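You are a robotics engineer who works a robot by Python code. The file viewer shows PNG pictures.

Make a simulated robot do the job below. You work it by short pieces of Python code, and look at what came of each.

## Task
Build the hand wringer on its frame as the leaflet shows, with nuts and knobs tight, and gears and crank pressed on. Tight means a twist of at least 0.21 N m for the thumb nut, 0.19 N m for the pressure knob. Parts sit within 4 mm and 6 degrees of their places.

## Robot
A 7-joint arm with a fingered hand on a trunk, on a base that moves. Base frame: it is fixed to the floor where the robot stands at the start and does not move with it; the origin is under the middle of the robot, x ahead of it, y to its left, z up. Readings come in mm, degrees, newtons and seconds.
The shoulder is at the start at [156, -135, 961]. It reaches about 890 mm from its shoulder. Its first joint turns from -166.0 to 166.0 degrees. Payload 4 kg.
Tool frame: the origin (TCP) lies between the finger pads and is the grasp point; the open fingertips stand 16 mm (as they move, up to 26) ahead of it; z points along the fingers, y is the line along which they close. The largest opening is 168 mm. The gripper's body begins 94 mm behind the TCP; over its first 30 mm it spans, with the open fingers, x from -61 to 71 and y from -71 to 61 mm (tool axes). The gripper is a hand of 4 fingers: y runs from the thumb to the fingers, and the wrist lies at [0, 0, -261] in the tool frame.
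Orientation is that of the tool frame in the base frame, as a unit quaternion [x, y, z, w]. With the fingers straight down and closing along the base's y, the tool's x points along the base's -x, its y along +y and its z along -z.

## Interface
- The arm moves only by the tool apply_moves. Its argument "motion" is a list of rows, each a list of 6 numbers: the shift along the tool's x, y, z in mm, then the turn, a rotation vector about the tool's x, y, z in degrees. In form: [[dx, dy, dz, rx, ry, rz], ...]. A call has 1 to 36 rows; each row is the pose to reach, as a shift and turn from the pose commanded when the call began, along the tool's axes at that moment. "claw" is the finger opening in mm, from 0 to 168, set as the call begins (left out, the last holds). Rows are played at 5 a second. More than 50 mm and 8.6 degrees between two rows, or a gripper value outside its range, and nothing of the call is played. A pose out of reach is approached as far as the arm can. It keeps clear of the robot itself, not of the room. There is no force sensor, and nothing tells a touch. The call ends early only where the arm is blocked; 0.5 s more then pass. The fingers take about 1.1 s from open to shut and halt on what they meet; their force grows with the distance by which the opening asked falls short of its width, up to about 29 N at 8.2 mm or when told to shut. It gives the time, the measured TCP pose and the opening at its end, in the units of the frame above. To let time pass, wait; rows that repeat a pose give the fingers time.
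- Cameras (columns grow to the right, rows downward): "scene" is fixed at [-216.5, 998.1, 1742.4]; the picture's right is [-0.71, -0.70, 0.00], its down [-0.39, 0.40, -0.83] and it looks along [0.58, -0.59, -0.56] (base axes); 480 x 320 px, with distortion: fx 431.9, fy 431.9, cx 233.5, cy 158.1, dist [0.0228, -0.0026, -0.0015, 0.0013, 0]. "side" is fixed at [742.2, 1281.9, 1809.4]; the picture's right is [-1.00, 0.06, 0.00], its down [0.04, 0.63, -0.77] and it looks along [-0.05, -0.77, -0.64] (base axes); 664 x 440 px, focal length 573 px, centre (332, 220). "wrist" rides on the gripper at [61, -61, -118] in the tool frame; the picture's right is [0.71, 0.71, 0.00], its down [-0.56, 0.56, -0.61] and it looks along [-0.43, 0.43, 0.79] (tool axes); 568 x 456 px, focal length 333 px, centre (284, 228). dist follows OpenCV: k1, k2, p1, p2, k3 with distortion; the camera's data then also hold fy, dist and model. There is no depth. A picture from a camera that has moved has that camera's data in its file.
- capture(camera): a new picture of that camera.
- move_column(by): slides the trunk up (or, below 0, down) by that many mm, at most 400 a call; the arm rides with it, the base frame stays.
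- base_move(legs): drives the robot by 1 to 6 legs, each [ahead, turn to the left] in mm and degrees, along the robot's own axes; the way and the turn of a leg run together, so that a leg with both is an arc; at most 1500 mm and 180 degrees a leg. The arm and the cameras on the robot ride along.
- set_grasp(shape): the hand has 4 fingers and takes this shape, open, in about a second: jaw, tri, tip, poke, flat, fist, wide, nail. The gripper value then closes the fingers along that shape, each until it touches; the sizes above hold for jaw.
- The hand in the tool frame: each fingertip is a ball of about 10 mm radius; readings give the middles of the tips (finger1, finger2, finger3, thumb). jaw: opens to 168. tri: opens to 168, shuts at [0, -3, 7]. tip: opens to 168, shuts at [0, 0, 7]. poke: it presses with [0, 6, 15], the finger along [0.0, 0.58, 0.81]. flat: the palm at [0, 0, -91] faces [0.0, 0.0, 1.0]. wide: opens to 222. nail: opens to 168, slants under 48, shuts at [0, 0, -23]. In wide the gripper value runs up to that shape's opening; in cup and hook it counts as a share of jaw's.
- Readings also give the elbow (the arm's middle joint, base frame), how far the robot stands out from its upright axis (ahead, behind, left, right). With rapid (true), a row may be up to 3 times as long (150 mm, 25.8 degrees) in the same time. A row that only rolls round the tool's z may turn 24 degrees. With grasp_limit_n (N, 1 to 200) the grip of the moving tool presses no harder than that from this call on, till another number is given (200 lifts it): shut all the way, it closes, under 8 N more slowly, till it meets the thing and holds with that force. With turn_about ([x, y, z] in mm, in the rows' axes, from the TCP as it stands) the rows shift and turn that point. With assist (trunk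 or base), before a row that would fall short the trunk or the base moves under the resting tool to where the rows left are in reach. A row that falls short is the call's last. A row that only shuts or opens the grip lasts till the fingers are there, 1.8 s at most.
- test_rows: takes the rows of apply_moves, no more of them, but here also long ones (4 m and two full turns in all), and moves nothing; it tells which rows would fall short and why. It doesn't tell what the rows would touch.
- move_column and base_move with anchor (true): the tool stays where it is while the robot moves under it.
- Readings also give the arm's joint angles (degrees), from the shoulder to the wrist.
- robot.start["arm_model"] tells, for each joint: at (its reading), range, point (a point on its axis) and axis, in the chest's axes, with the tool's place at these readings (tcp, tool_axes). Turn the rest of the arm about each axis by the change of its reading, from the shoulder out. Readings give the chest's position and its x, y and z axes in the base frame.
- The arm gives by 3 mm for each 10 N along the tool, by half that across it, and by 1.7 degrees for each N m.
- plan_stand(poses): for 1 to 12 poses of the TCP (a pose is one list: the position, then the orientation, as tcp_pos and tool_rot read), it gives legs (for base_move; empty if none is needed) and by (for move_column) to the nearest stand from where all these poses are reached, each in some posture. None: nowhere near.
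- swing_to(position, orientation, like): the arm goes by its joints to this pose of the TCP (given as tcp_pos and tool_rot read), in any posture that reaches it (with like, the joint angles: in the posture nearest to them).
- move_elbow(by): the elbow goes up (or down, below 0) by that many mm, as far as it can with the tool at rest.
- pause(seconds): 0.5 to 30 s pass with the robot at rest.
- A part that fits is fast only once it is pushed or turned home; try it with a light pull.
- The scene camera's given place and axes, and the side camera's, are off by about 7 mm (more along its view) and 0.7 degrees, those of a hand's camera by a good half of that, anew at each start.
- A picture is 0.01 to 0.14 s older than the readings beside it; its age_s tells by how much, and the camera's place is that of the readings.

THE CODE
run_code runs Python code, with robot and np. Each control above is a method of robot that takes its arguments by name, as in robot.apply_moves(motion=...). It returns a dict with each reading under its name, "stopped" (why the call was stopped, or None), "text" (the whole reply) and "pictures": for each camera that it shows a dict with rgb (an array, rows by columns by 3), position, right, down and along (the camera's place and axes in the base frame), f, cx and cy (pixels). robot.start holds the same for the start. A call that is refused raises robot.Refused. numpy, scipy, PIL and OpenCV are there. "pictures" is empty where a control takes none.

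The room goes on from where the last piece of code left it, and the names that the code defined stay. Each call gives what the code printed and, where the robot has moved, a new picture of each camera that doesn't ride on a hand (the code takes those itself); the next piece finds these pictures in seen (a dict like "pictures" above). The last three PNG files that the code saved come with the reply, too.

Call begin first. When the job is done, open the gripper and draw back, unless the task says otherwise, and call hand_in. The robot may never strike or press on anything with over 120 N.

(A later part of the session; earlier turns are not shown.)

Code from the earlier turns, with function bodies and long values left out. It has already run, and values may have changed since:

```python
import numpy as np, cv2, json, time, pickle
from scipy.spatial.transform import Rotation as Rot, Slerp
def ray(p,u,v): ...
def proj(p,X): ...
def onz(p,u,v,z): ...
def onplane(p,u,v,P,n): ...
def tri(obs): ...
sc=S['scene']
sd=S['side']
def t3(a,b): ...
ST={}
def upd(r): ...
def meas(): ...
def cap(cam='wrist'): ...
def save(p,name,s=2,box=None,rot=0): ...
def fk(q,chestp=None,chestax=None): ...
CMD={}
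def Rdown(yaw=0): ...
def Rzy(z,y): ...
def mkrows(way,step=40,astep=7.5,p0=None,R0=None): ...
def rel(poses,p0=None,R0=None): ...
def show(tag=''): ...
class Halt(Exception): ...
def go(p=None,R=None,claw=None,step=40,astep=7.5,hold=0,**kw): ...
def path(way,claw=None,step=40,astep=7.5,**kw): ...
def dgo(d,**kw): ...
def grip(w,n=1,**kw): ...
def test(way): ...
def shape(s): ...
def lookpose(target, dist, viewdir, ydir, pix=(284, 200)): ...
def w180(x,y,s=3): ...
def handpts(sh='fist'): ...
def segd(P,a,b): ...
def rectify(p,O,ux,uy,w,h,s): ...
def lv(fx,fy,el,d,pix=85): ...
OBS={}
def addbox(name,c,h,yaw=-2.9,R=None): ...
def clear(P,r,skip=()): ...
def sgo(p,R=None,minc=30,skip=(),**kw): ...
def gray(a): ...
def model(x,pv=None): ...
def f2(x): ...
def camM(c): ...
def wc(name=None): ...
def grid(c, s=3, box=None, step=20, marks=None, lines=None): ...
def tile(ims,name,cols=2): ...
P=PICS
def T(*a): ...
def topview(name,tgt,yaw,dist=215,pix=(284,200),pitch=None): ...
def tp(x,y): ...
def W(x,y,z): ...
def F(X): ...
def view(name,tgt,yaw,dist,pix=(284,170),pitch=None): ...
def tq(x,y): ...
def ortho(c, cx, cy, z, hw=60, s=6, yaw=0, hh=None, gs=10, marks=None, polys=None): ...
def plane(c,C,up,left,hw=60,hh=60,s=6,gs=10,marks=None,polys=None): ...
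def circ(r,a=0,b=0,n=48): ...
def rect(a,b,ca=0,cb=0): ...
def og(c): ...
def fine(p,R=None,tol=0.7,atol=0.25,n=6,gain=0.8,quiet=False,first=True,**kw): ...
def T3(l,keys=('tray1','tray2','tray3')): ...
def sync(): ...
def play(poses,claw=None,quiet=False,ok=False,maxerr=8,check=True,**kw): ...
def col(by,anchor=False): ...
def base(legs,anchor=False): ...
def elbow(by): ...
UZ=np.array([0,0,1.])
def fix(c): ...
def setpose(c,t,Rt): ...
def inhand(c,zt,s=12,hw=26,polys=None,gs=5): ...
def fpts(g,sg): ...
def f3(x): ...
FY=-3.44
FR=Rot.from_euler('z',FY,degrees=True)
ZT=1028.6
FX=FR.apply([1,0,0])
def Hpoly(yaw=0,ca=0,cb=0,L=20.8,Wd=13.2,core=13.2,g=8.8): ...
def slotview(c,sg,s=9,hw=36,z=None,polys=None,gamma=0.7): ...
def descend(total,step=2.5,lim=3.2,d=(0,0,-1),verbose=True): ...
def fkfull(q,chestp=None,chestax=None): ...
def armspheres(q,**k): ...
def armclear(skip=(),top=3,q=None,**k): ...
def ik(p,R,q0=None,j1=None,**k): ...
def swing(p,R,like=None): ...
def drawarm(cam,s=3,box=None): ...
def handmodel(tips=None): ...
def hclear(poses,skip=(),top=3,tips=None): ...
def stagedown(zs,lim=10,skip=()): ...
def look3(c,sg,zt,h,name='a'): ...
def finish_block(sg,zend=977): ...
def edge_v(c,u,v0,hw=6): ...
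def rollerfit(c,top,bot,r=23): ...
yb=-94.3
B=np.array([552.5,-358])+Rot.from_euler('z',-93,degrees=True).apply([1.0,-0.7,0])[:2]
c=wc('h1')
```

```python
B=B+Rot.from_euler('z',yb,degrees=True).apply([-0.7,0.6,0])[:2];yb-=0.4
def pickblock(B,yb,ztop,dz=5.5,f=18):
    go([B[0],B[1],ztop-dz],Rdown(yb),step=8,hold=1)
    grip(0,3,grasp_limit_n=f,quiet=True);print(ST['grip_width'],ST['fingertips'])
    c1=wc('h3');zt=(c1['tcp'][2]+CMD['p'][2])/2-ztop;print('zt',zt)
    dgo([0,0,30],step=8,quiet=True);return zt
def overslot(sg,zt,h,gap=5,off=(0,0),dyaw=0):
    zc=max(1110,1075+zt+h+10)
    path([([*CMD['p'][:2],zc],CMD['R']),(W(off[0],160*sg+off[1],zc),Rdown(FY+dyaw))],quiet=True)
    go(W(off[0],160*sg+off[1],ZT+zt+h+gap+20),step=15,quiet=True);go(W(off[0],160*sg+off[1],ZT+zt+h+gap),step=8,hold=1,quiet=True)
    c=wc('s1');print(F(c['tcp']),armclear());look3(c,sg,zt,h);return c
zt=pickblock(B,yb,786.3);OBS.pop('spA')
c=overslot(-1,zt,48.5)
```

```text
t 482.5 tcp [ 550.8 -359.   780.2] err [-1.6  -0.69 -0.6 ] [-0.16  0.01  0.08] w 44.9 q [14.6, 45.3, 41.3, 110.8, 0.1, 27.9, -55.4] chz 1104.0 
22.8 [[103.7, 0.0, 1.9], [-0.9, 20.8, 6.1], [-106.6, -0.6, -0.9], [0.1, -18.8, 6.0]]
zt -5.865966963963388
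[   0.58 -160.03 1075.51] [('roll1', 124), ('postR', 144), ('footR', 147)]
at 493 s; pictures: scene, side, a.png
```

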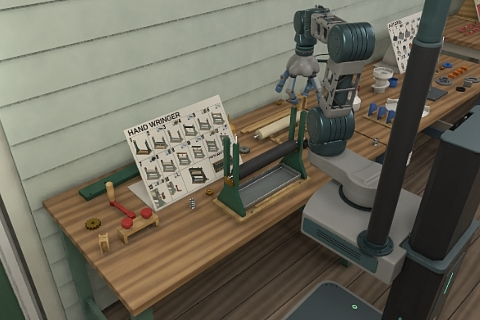

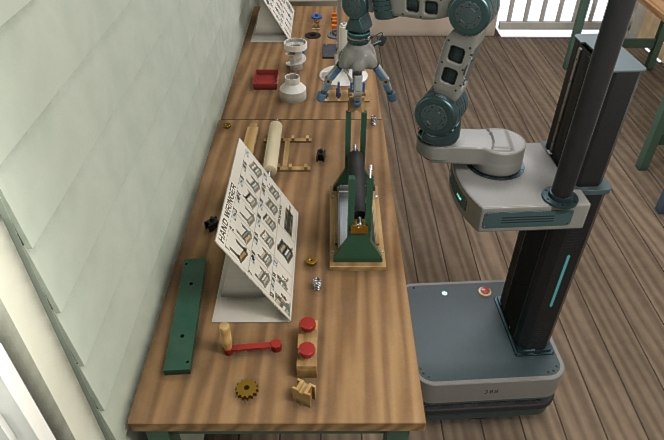

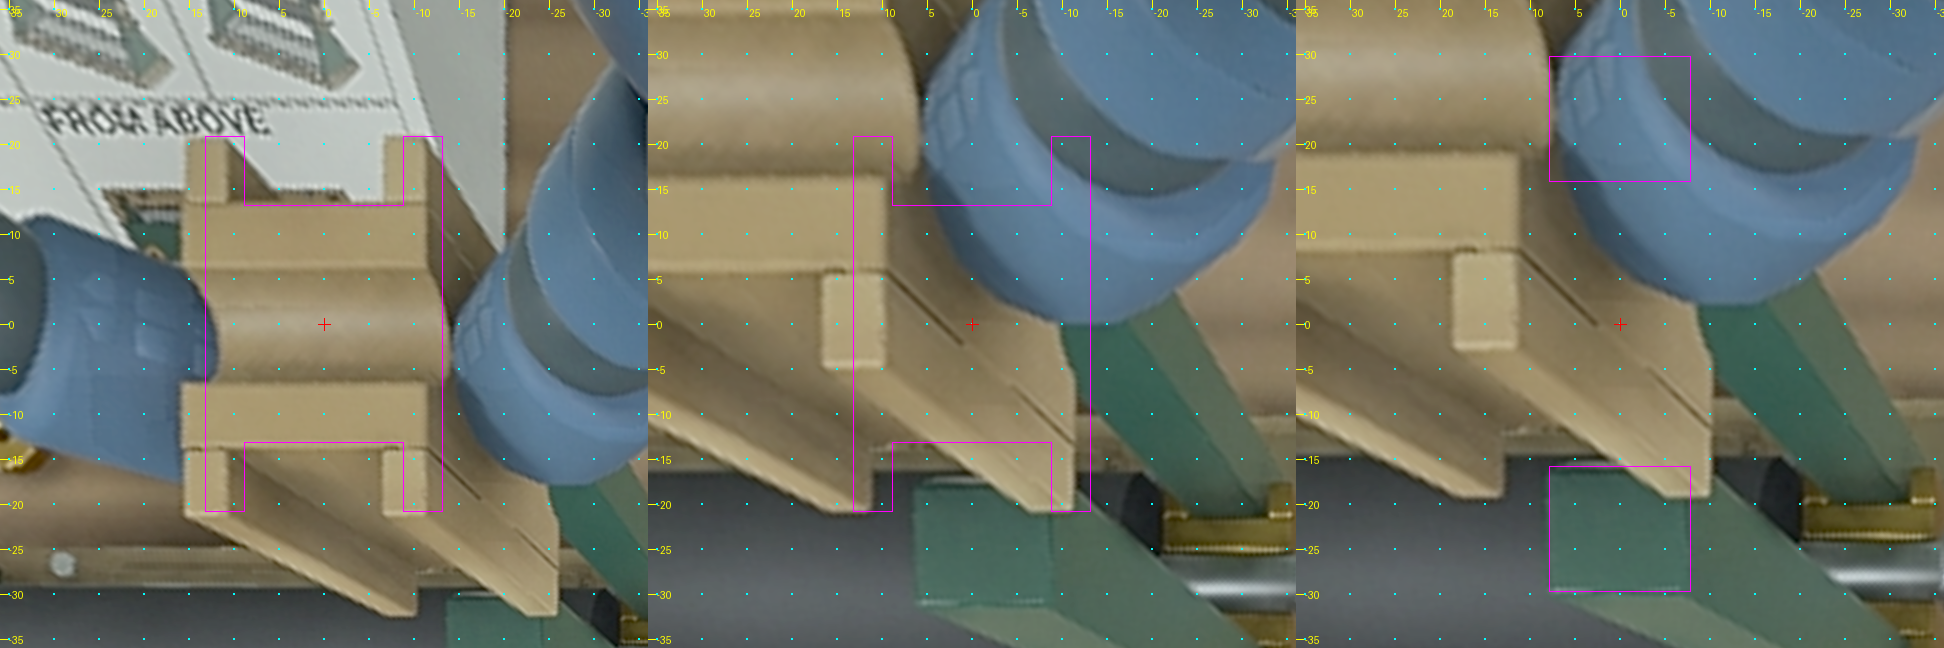

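```python
dgo(FR.apply([-0.4,-1.8,0]),quiet=True)
ok=descend(17.5)
c=wc('s2');look3(c,-1,zt,48.5)
```

```text
[   0.33 -163.15 1072.3 ] [ 0.73 -1.35 -1.43] [-0.11  0.   -0.11] 22.8
[   0.72 -163.03 1070.9 ] [ 1.12 -1.23 -0.33] [ 0.    0.   -0.11] 22.8
[  -1.27 -163.15 1069.2 ] [-0.87 -1.35  0.47] [ 0.    0.   -0.11] 22.8
[  -0.53 -162.1  1065.7 ] [-0.13 -0.3  -0.53] [-0.11  0.    0.  ] 22.9
[  -0.16 -161.58 1064.2 ] [0.24 0.22 0.47] [-0.11  0.    0.  ] 22.9
[  -0.22 -162.39 1060.2 ] [ 0.18 -0.59 -1.03] [0. 0. 0.] 22.9
[  -0.42 -162.4  1059.2 ] [-0.02 -0.6   0.47] [0. 0. 0.] 22.9
at 497 s; pictures: scene, side, a.png
```

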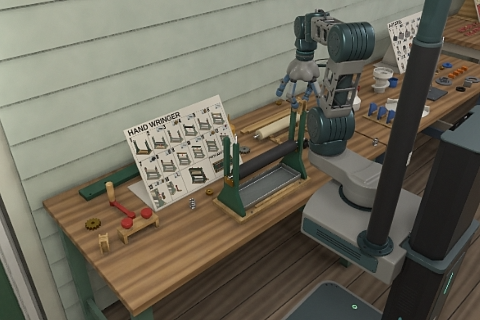

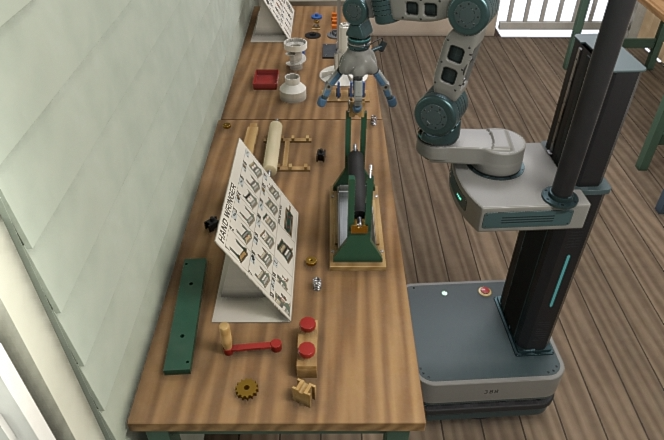

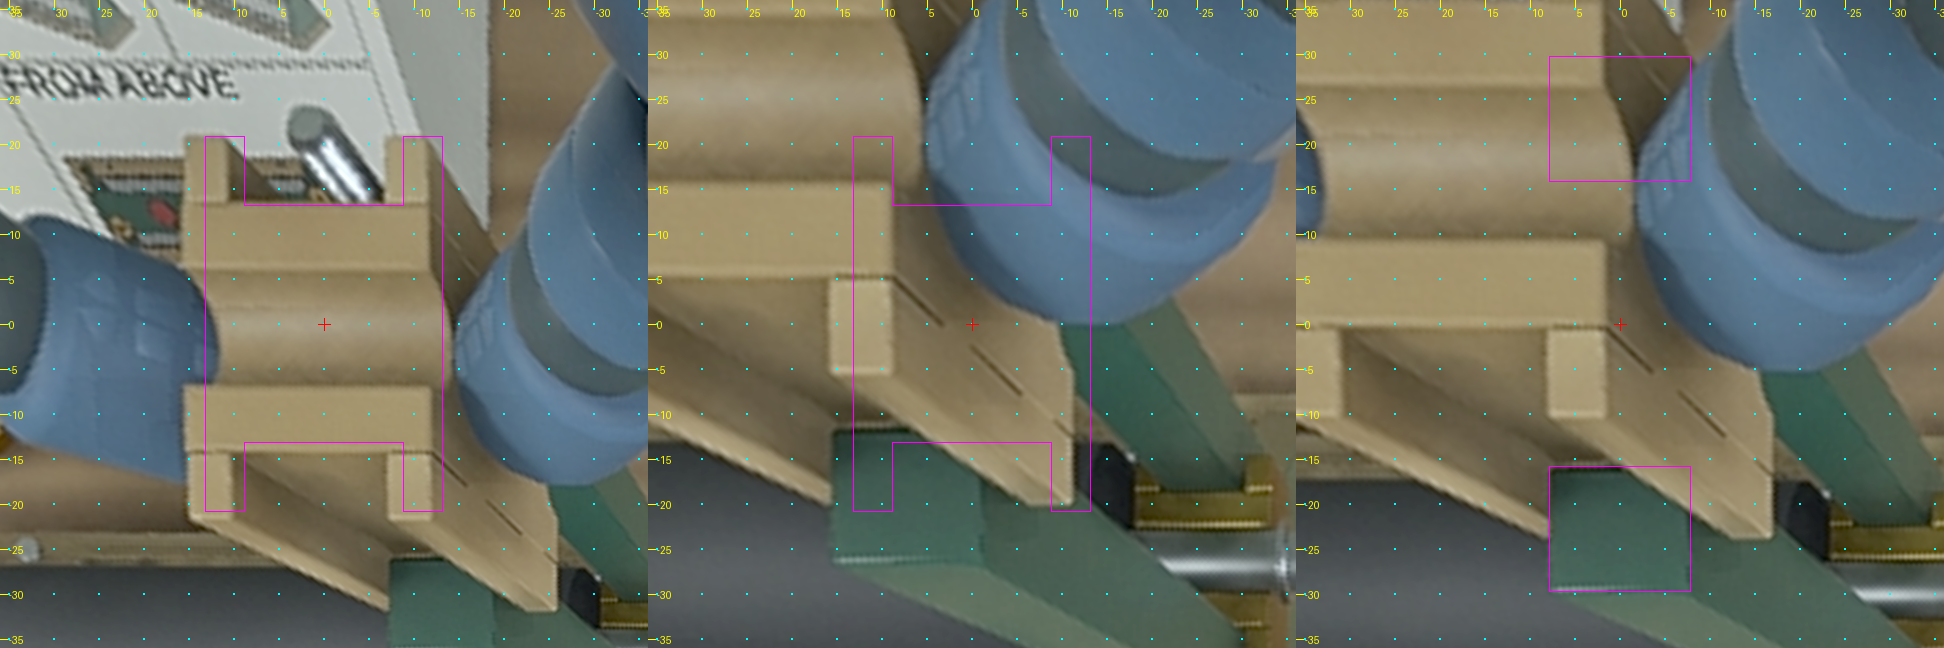

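```python
dgo(FR.apply([0,-0.4,0]),quiet=True)
c=finish_block(-1)
shape('wide')
view('e2',W(0,-175,905),-10,300,pix=(284,190))
tile([grid(dict(c,rgb=(255*(c['rgb']/255)**.7).astype(np.uint8)),4,(200,60,400,260)),grid(P['e2'],4,(190,90,390,290))],'a',2)
tile([plane(dict(P['e2'],gamma=.7),W(0,-173.2,905),UZ,FX,30,50,9,5)],'b',1)
```

```text
[   0.72 -161.33  990.8 ] [1.12 0.87 0.5 ] [ 0.    0.   -0.11] 22.9
[   1.27 -162.2   987.9 ] [1.67 0.   2.03] [-0.   -0.11  0.  ] 22.9
[   0.93 -161.42  981.2 ] [ 1.33  0.78 -0.23] [-0.   -0.11  0.  ] 22.9
[   0.24 -161.66  977.4 ] [0.64 0.54 0.4 ] [-0.   -0.11  0.  ] 22.9
 t 505.7 tcp [ 576.2 -150.9  977.2] err [-1.03  0.3   0.2 ] [0. 0. 0.] w 49.0 q [6.5, 26.3, -10.9, 134.8, 0.1, 56.1, -119.5] chz 1103.2 
e2 300 [ 521.26 -204.55 1043.14] [('roll1', 127), ('postR', 136)] [15.4, 30.7, -20.9, 129.5, 0.1, 71.6, -126.3]
at 509 s; pictures: scene, side, a.png, b.png
```

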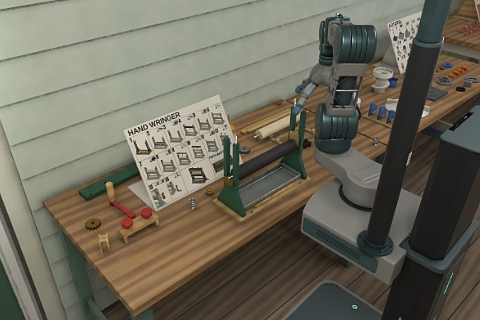

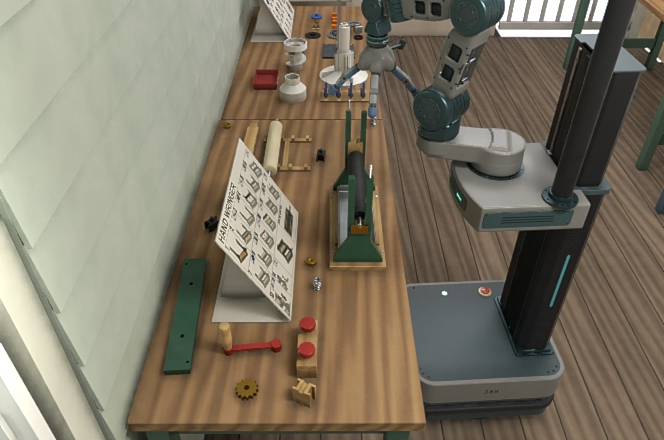

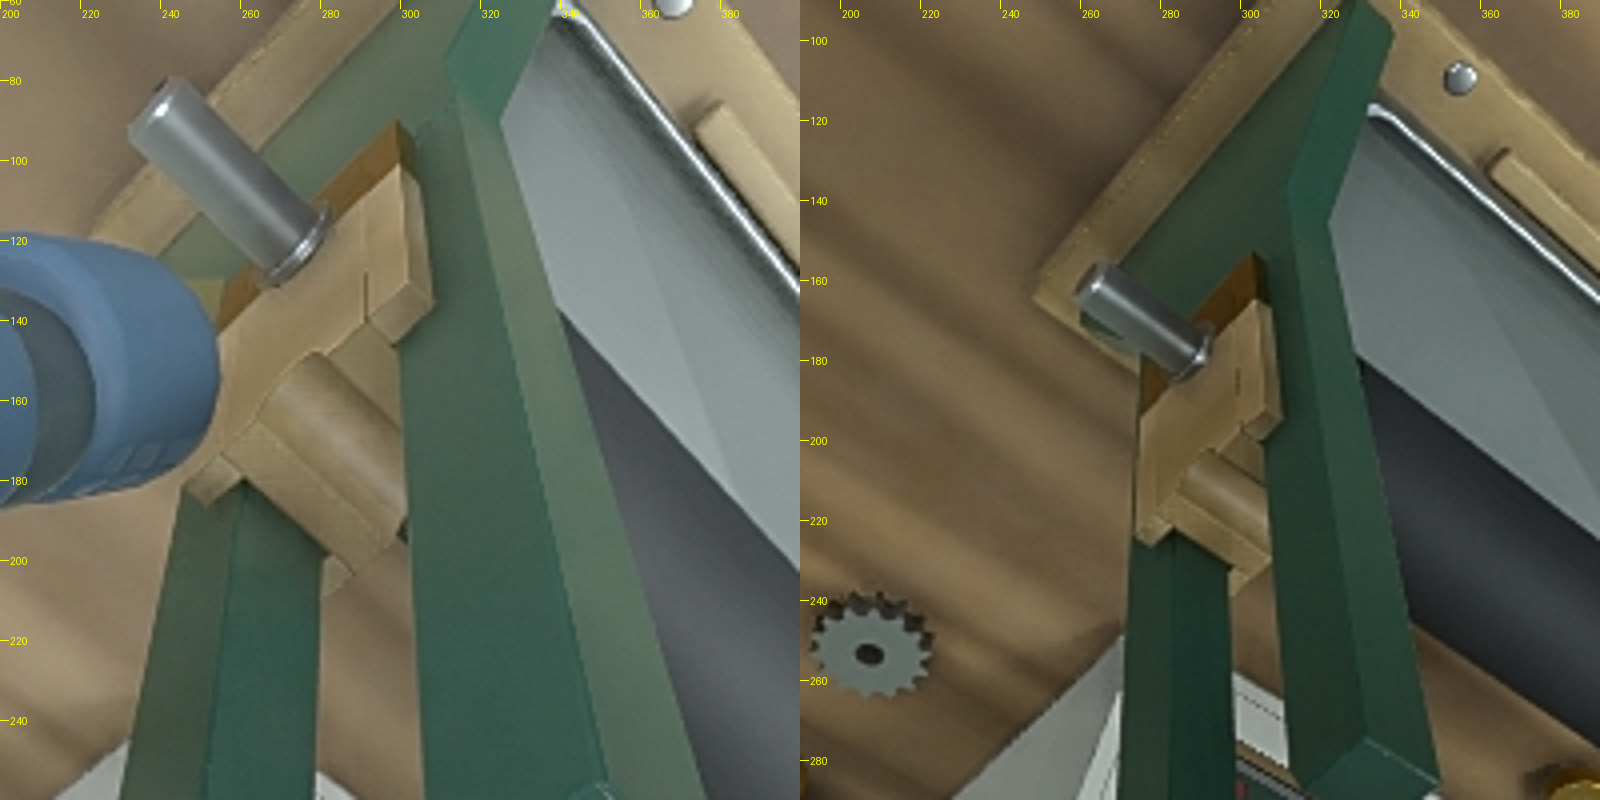

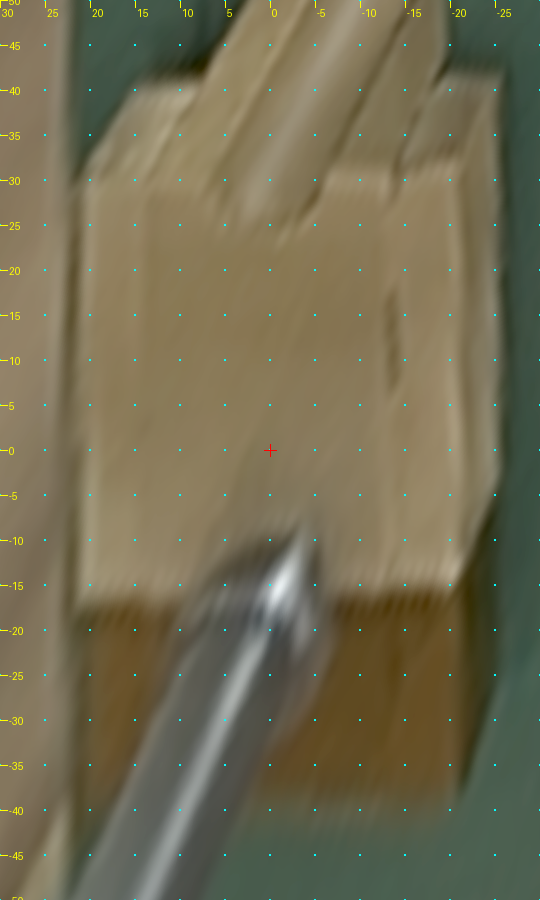

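```python
print('chest front-left top',t3((1031,790),(1605,683)));
X=t3((1031,790),(1605,683))[0]
for uv in [(1605,683),(1560,640),(1520,580),(1500,530),(1505,495),(1915,658),(1750,478)]: print(uv,onz(sd,uv[0]/3,uv[1]/3,X[2]))
print('chest bottom',onplane(sd,1597/3,738/3,X,[0,1,0]))
for uv in [(1312,870),(1345,848),(1360,1085),(1400,1140),(1800,1110)]: print('base',uv,onz(sd,uv[0]/3,uv[1]/3,300))
print('base top',t3((1060,912),(1345,1100)) )
print('leg',onz(sd,1190/3,1310/3,690), onz(sc,425/3,950/3,690), onz(sc,1100/3,500/3,690))
for tgt in ([755,575,780],[1020,420,760],[1040,10,760],[1003,-584,760],[905,-410,760]):
    print(tgt,robot.plan_stand(poses=[tgt+[0,1,0,0]])['text'].replace('\n',' '))
```

```text
chest front-left top (array([147.52, 187.01, 839.03]), [13.9, 13.9])
(1605, 683) [143.82 167.63 839.03]
(1560, 640) [164.4  106.35 839.03]
(1520, 580) [173.92  15.51 839.03]
(1500, 530) [169.51 -65.91 839.03]
(1505, 495) [ 147.16 -125.67  839.03]
(1915, 658) [-142.79  149.94  839.03]
(1750, 478) [-110.92 -141.45  839.03]
chest bottom [146.76 187.01 791.98]
base (1312, 870) [ 278.68 -129.85  300.  ]
base (1345, 848) [ 231.16 -163.88  300.  ]
base (1360, 1085) [290.43 182.95 300.  ]
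base (1400, 1140) [264.46 253.24 300.  ]
base (1800, 1110) [-162.88  241.27  300.  ]
base top (array([240. , -58.6, 160.4]), [128.88, 128.88])
leg [568.66 648.9  690.  ] [495.45 640.81 690.  ] [ 421.79 -449.71  690.  ]
[755, 575, 780] legs: [[0.0, 71.6], [237.2, 0.0], [0.0, -71.6]] by: 0.0
[1020, 420, 760] legs: [[0.0, 53.1], [375.0, 0.0], [0.0, -53.1]] by: 0.0
[1040, 10, 760] legs: [[0.0, 26.6], [167.7, 0.0], [0.0, -26.6]] by: 0.0
[1003, -584, 760] legs: [[0.0, -36.9], [375.0, 0.0], [0.0, 36.9]] by: -300.0
[905, -410, 760] legs: [[0.0, -26.6], [167.7, 0.0], [0.0, 26.6]] by: 0.0
at 509 s; pictures: scene, side
```

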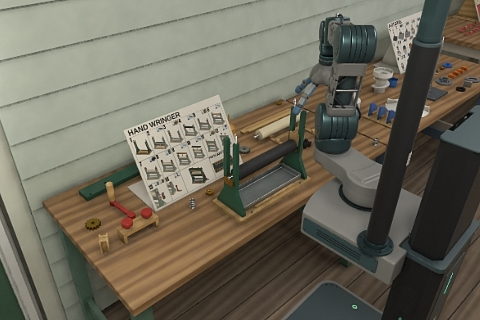

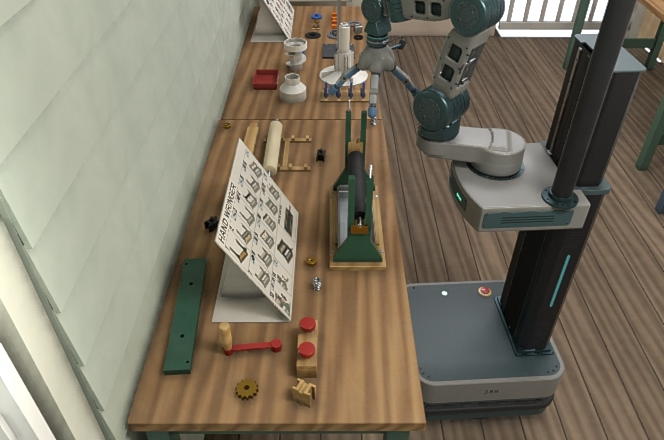

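```python
go([CMD['p'][0],CMD['p'][1],1170],quiet=True);go([600,-20,1180],Rdown(-70))
base([[0,40],[130,0]]);print(armclear())
addbox('spB',[750,572,762],[25,25,25],0);addbox('knobs',[742,457,772],[28,68,35]);addbox('crank',[905,455,790],[18,18,55])
view('c1',[750,572,785],-20,260,pix=(284,180))
view('c2',[800,500,760],-45,400,pix=(284,180))
view('c3',[750,572,785],50,260,pix=(284,180))
tile([grid(P[k],1.7,step=50) for k in('c1','c2','c3') if k in P],'a')
```

```text
t 512.7 tcp [ 601.2  -19.7 1179.9] err [ 1.2  0.3 -0.1] [-0.13 -0.19 -0.21] w 221.4 q [-19.5, 36.9, -14.7, 97.0, 0.2, 97.5, -37.4] chz 1103.6 
base t 516.0 tcp [ 600.9  368.1 1180.1] err [-0.1  0.1  0.1] [ 0.17 -0.08  0.11] w 221.4 q [-19.4, 36.9, -14.6, 96.9, -0.2, 97.8, -37.3] chz 1104.0 
[251.0, 87.4, 40.5]
[('studL', 129), ('postL', 134), ('footL', 146)]
c1 260 [710.16 553.7  891.73] [('studL', 127), ('postL', 132)] [-20.5, 21.6, 37.7, 87.7, 0.2, 54.7, -30.0]
c2 400 [686.83 499.68 989.3 ] [('studL', 140), ('postL', 144)] [-24.5, 30.8, 19.4, 95.7, 0.4, 65.0, -10.6]
c3 260 [754.06 529.29 892.46] [('studL', 93), ('postL', 99)] [-7.8, 10.2, 39.3, 84.8, 0.3, 56.2, -101.9]
at 523 s; pictures: scene, side, a.png
```

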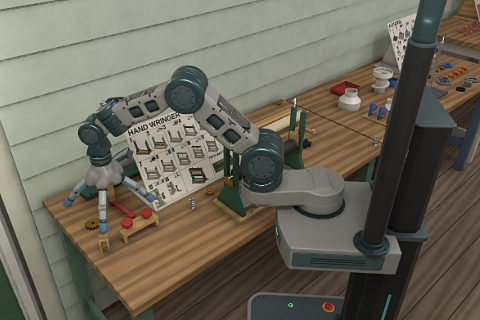

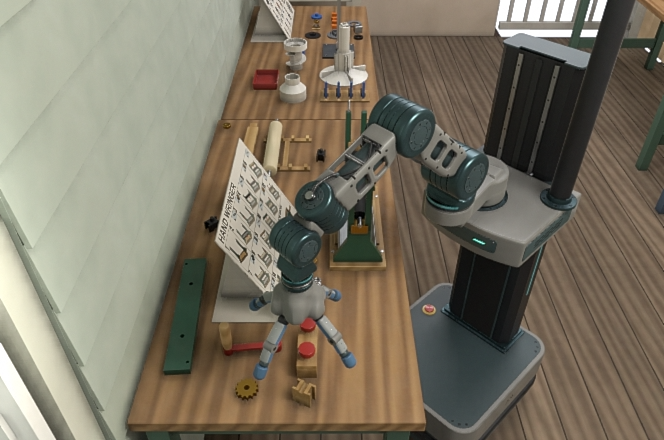

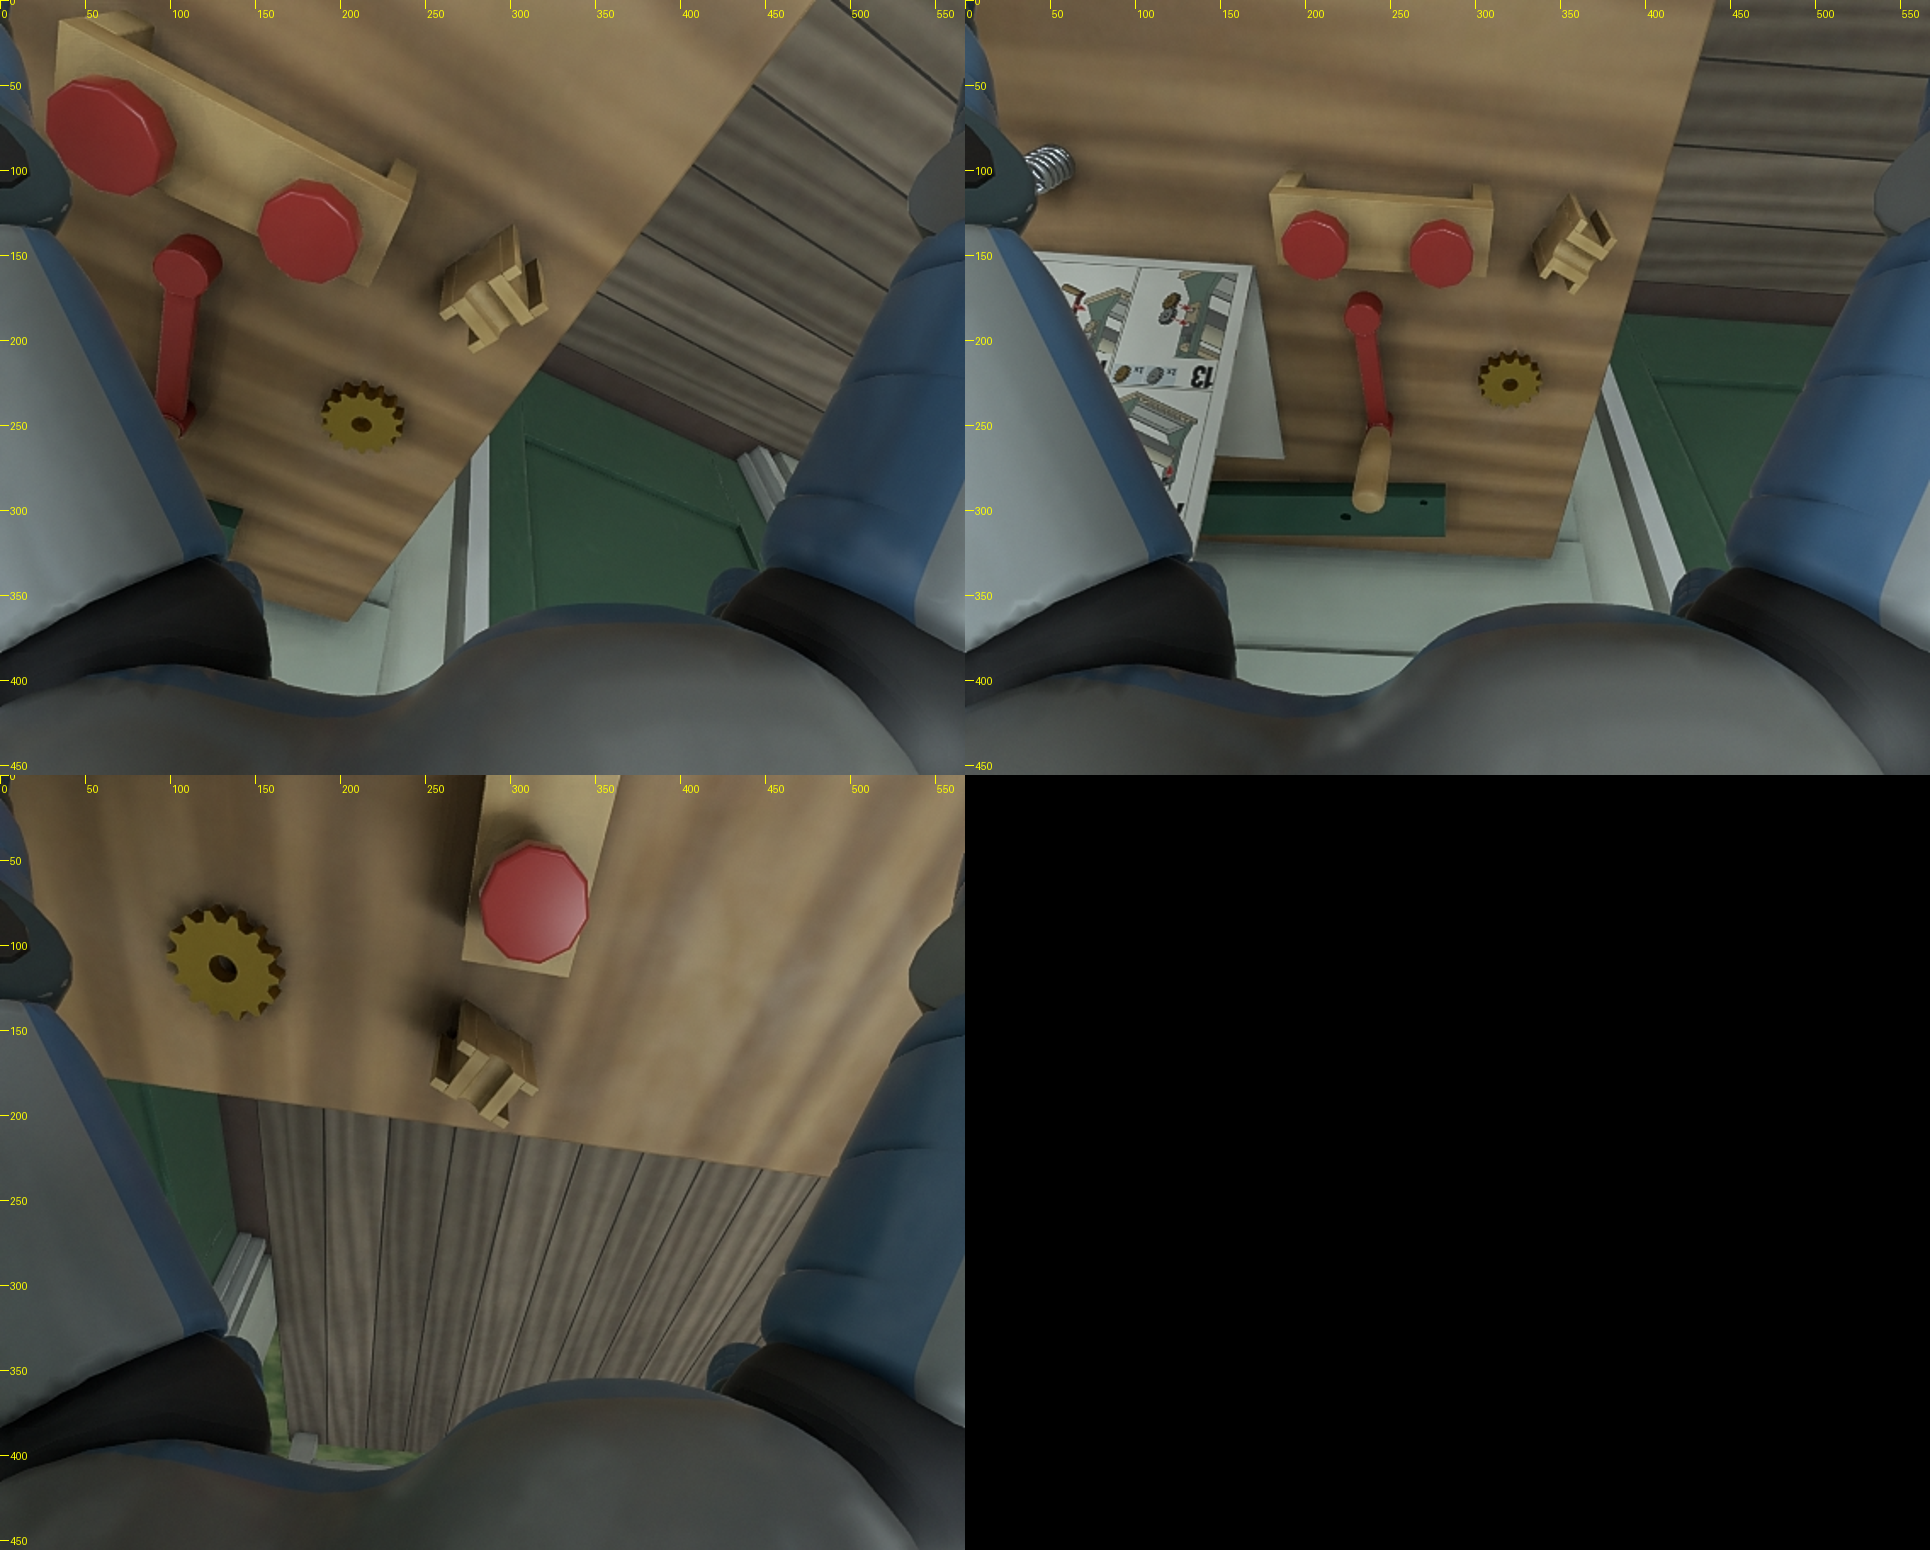

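```python
K=('c1','c2','c3')
sB=T3([(494,312),(1574,254),(484,1084)],K);print('spacer',sB)
print('knobs',T3([(109,140),(1315,248),None],K),T3([(310,234),(1441,256),(534,905)],K))
print('gear',T3([(362,424),(1510,384),(222,968)],K))
print('crank hub top',T3([(180,270),(1363,319),None],K),'table corner',T3([(347,621),(1550,558),None],K))
print('handle top',onplane(P['c2'],*tq(1368,501),[0,452,0],[0,1,0]))
B=sB[0][:2]
tile([ortho(P[k],*B,785.5,32,9,-40,32,gs=5,polys=[Hpoly()]) for k in K],'a',3)
```

```text
spacer (array([750.92, 574.29, 783.81]), [1.6, 2.04, 0.49])
knobs (array([740.12, 418.76, 798.88]), [0.39, 0.39]) (array([742.05, 492.41, 803.08]), [0.85, 0.92, 0.21])
gear (array([875.79, 545.45, 749.43]), [0.67, 0.86, 0.31])
crank hub top (array([813.37, 433.64, 754.75]), [1.15, 1.15]) table corner (array([1128.13,  607.87,  731.72]), [0.94, 0.94])
handle top [851.41 452.   892.66]
at 523 s; pictures: a.png
```

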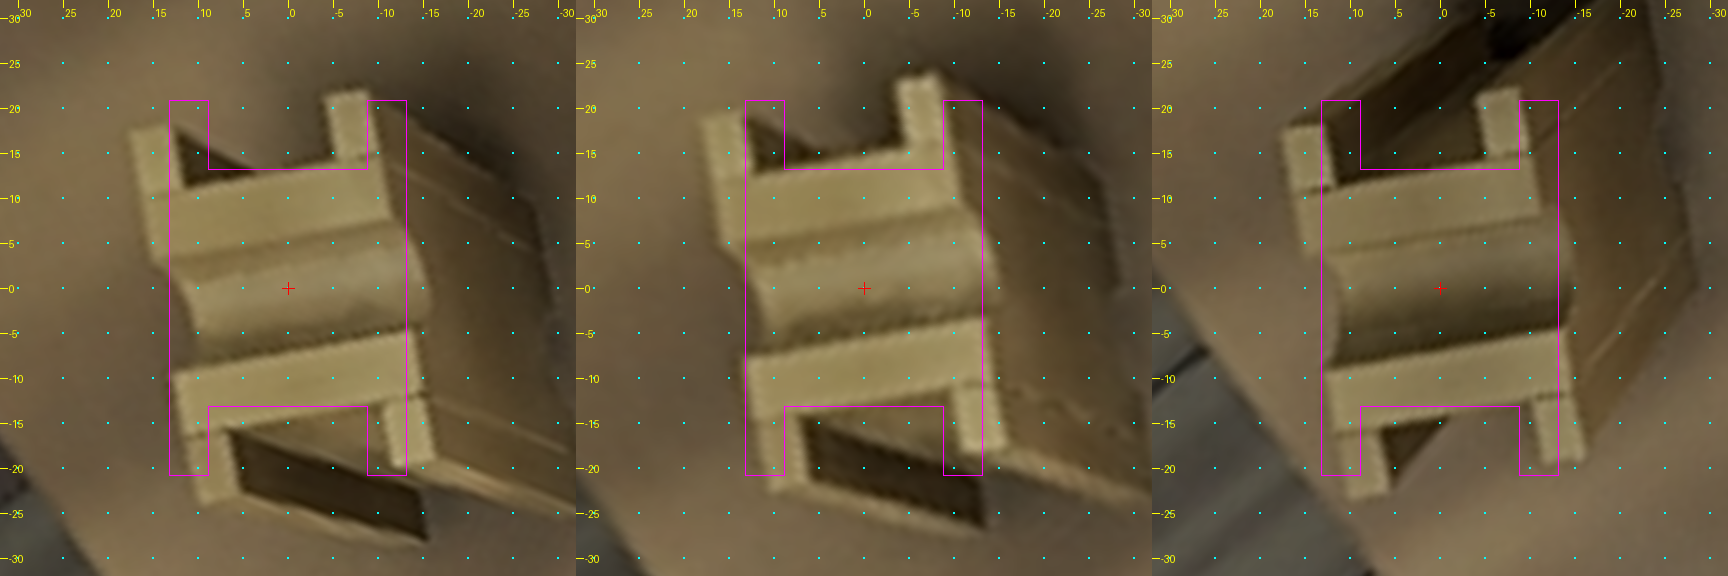

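```python
yb=-29.5;B=sB[0][:2]+Rot.from_euler('z',-40,degrees=True).apply([-0.4,0.7,0])[:2]
addbox('crank',[905,448,795],[16,16,58])
def hoverblock(B,yb,ztop,w=44,skip=(),stages=None,name='a'):
    sgo([B[0],B[1],ztop+90],Rdown(yb),quiet=True,skip=skip);print(hclear([([B[0],B[1],ztop-5.5],Rdown(yb))],skip=skip))
    stagedown(stages or [ztop+28],skip=skip)
    c=wc('h1')
    tile([ortho(dict(c,gamma=c.get('gamma',0.8)),*B,ztop,30,10,yb,30,gs=5,polys=[Hpoly(0)]),grid(c,1.3,step=50)],name,2)
go([CMD['p'][0],CMD['p'][1],920],quiet=True);shape('tip');grip(44,2,quiet=True)
hoverblock(B,yb,785.5,skip=('spB',))
```

```text
[('knobs', -7), ('table', 24), ('crank', 47)]
813.5 [('studL', 120), ('postL', 125), ('footL', 142)] [-18.0, 19.4, 55.4, 72.6, 0.3, 51.7, -21.3]
at 531 s; pictures: scene, side, a.png
```

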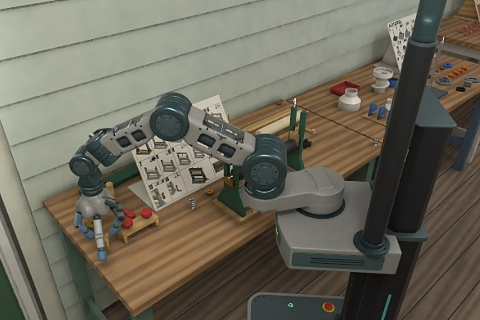

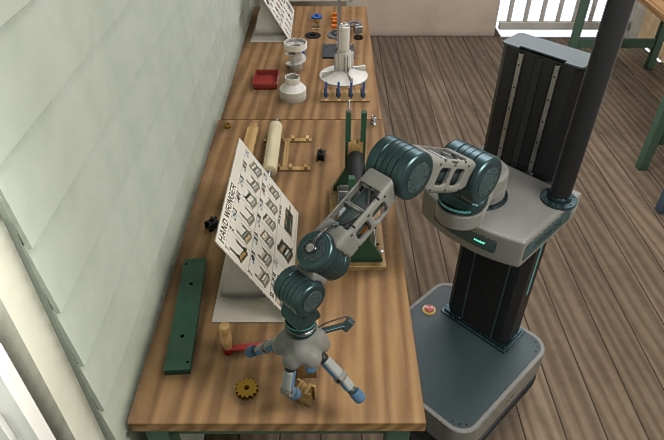

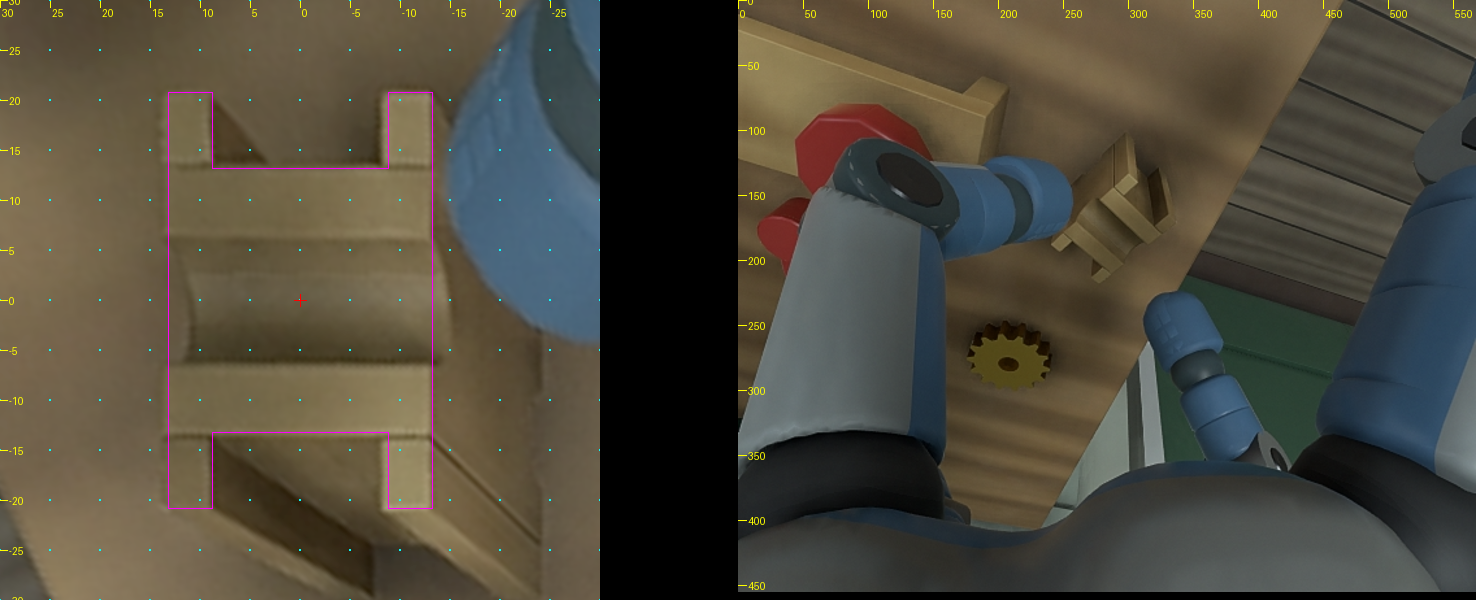

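```python
zt=pickblock(B+[0.2,0.2],yb,785.5);OBS.pop('spB')
go([CMD['p'][0],CMD['p'][1],1000],step=25,quiet=True);go([650,440,1170],Rdown(20),step=30)
base([[-135,0],[0,-40.5]])
c=overslot(1,zt,48)
```

```text
t 531.9 tcp [752.4 574.2 780.6] err [ 1.14 -1.08  0.6 ] [-0.12 -0.44 -0.05] w 43.7 q [-17.6, 18.8, 60.0, 71.6, 0.3, 48.2, -21.1] chz 1104.4 
24.8 [[103.3, 0.0, 2.2], [-0.7, 21.5, 5.9], [-101.1, 0.3, 1.8], [-0.4, -17.6, 5.0]]
zt -4.919020643271324
 t 539.4 tcp [ 651.7  439.5 1165.8] err [ 1.7 -0.5 -4.2] [-0.09 -0.13  0.04] w 24.4 q [-11.8, 17.8, -0.4, 85.1, -1.5, 95.2, -73.7] chz 1104.0 
base t 542.7 tcp [ 680.2   -1.4 1166.5] err [ 0.58 -0.9  -0.5 ] [-0.09 -0.03  0.11] w 24.7 q [-11.7, 17.8, -0.3, 85.1, -1.5, 95.2, -73.6] chz 1102.4 
[141.2, -3.5, 0.3]
[   1.13  160.76 1076.28] [('roll1', 158), ('studL', 161), ('footL', 166)]
at 547 s; pictures: scene, side, a.png
```

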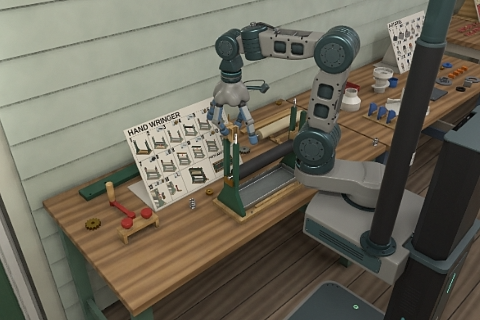

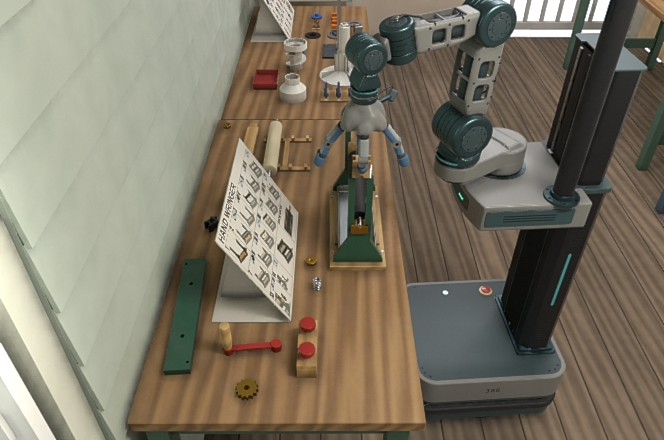

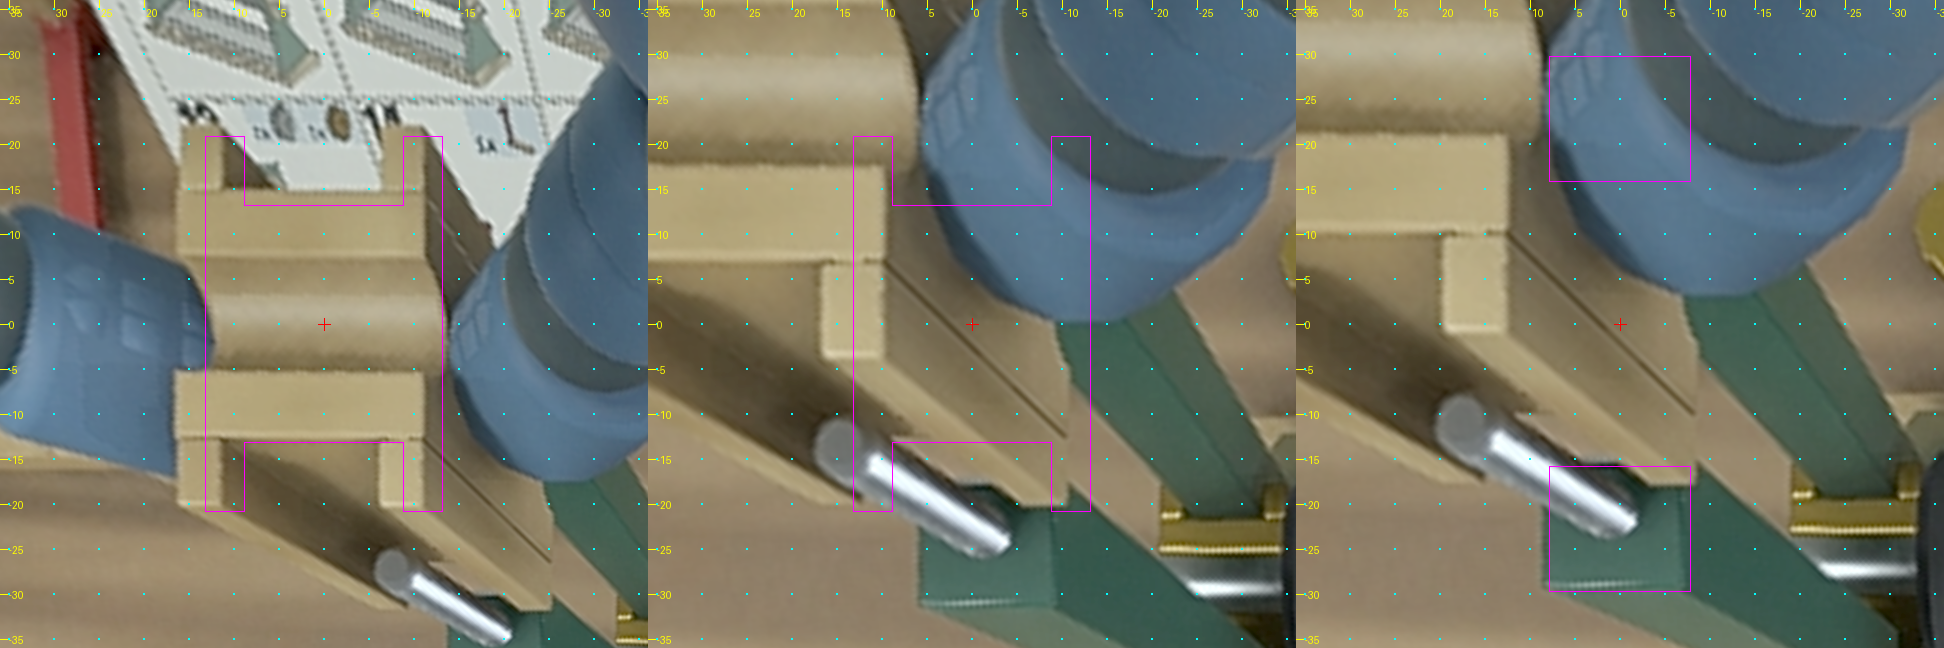

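```python
dgo(FR.apply([-1.2,-2.6,0]),quiet=True)
ok=descend(17.5)
c=wc('s2');look3(c,1,zt,48)
```

```text
[   1.17  157.87 1073.2 ] [ 2.37  0.47 -0.98] [-0.   -0.11  0.  ] 24.7
[  -0.09  157.1  1070.2 ] [ 1.11 -0.3  -1.48] [-0.   -0.11  0.  ] 24.7
[  -0.42  157.68 1069.1 ] [ 0.78  0.28 -0.08] [-0.   -0.11  0.  ] 24.7
[  -0.31  157.49 1067.2 ] [0.89 0.09 0.52] [-0.   -0.11  0.  ] 24.7
[  -1.33  157.82 1062.5 ] [-0.13  0.42 -1.68] [-0.   -0.11  0.  ] 24.7
[   0.29  159.12 1060.9 ] [ 1.49  1.72 -0.78] [-0.   -0.11  0.  ] 24.7
[  -0.07  158.5  1059.8 ] [1.13 1.1  0.62] [-0.   -0.11  0.  ] 24.7
at 551 s; pictures: scene, side, a.png
```

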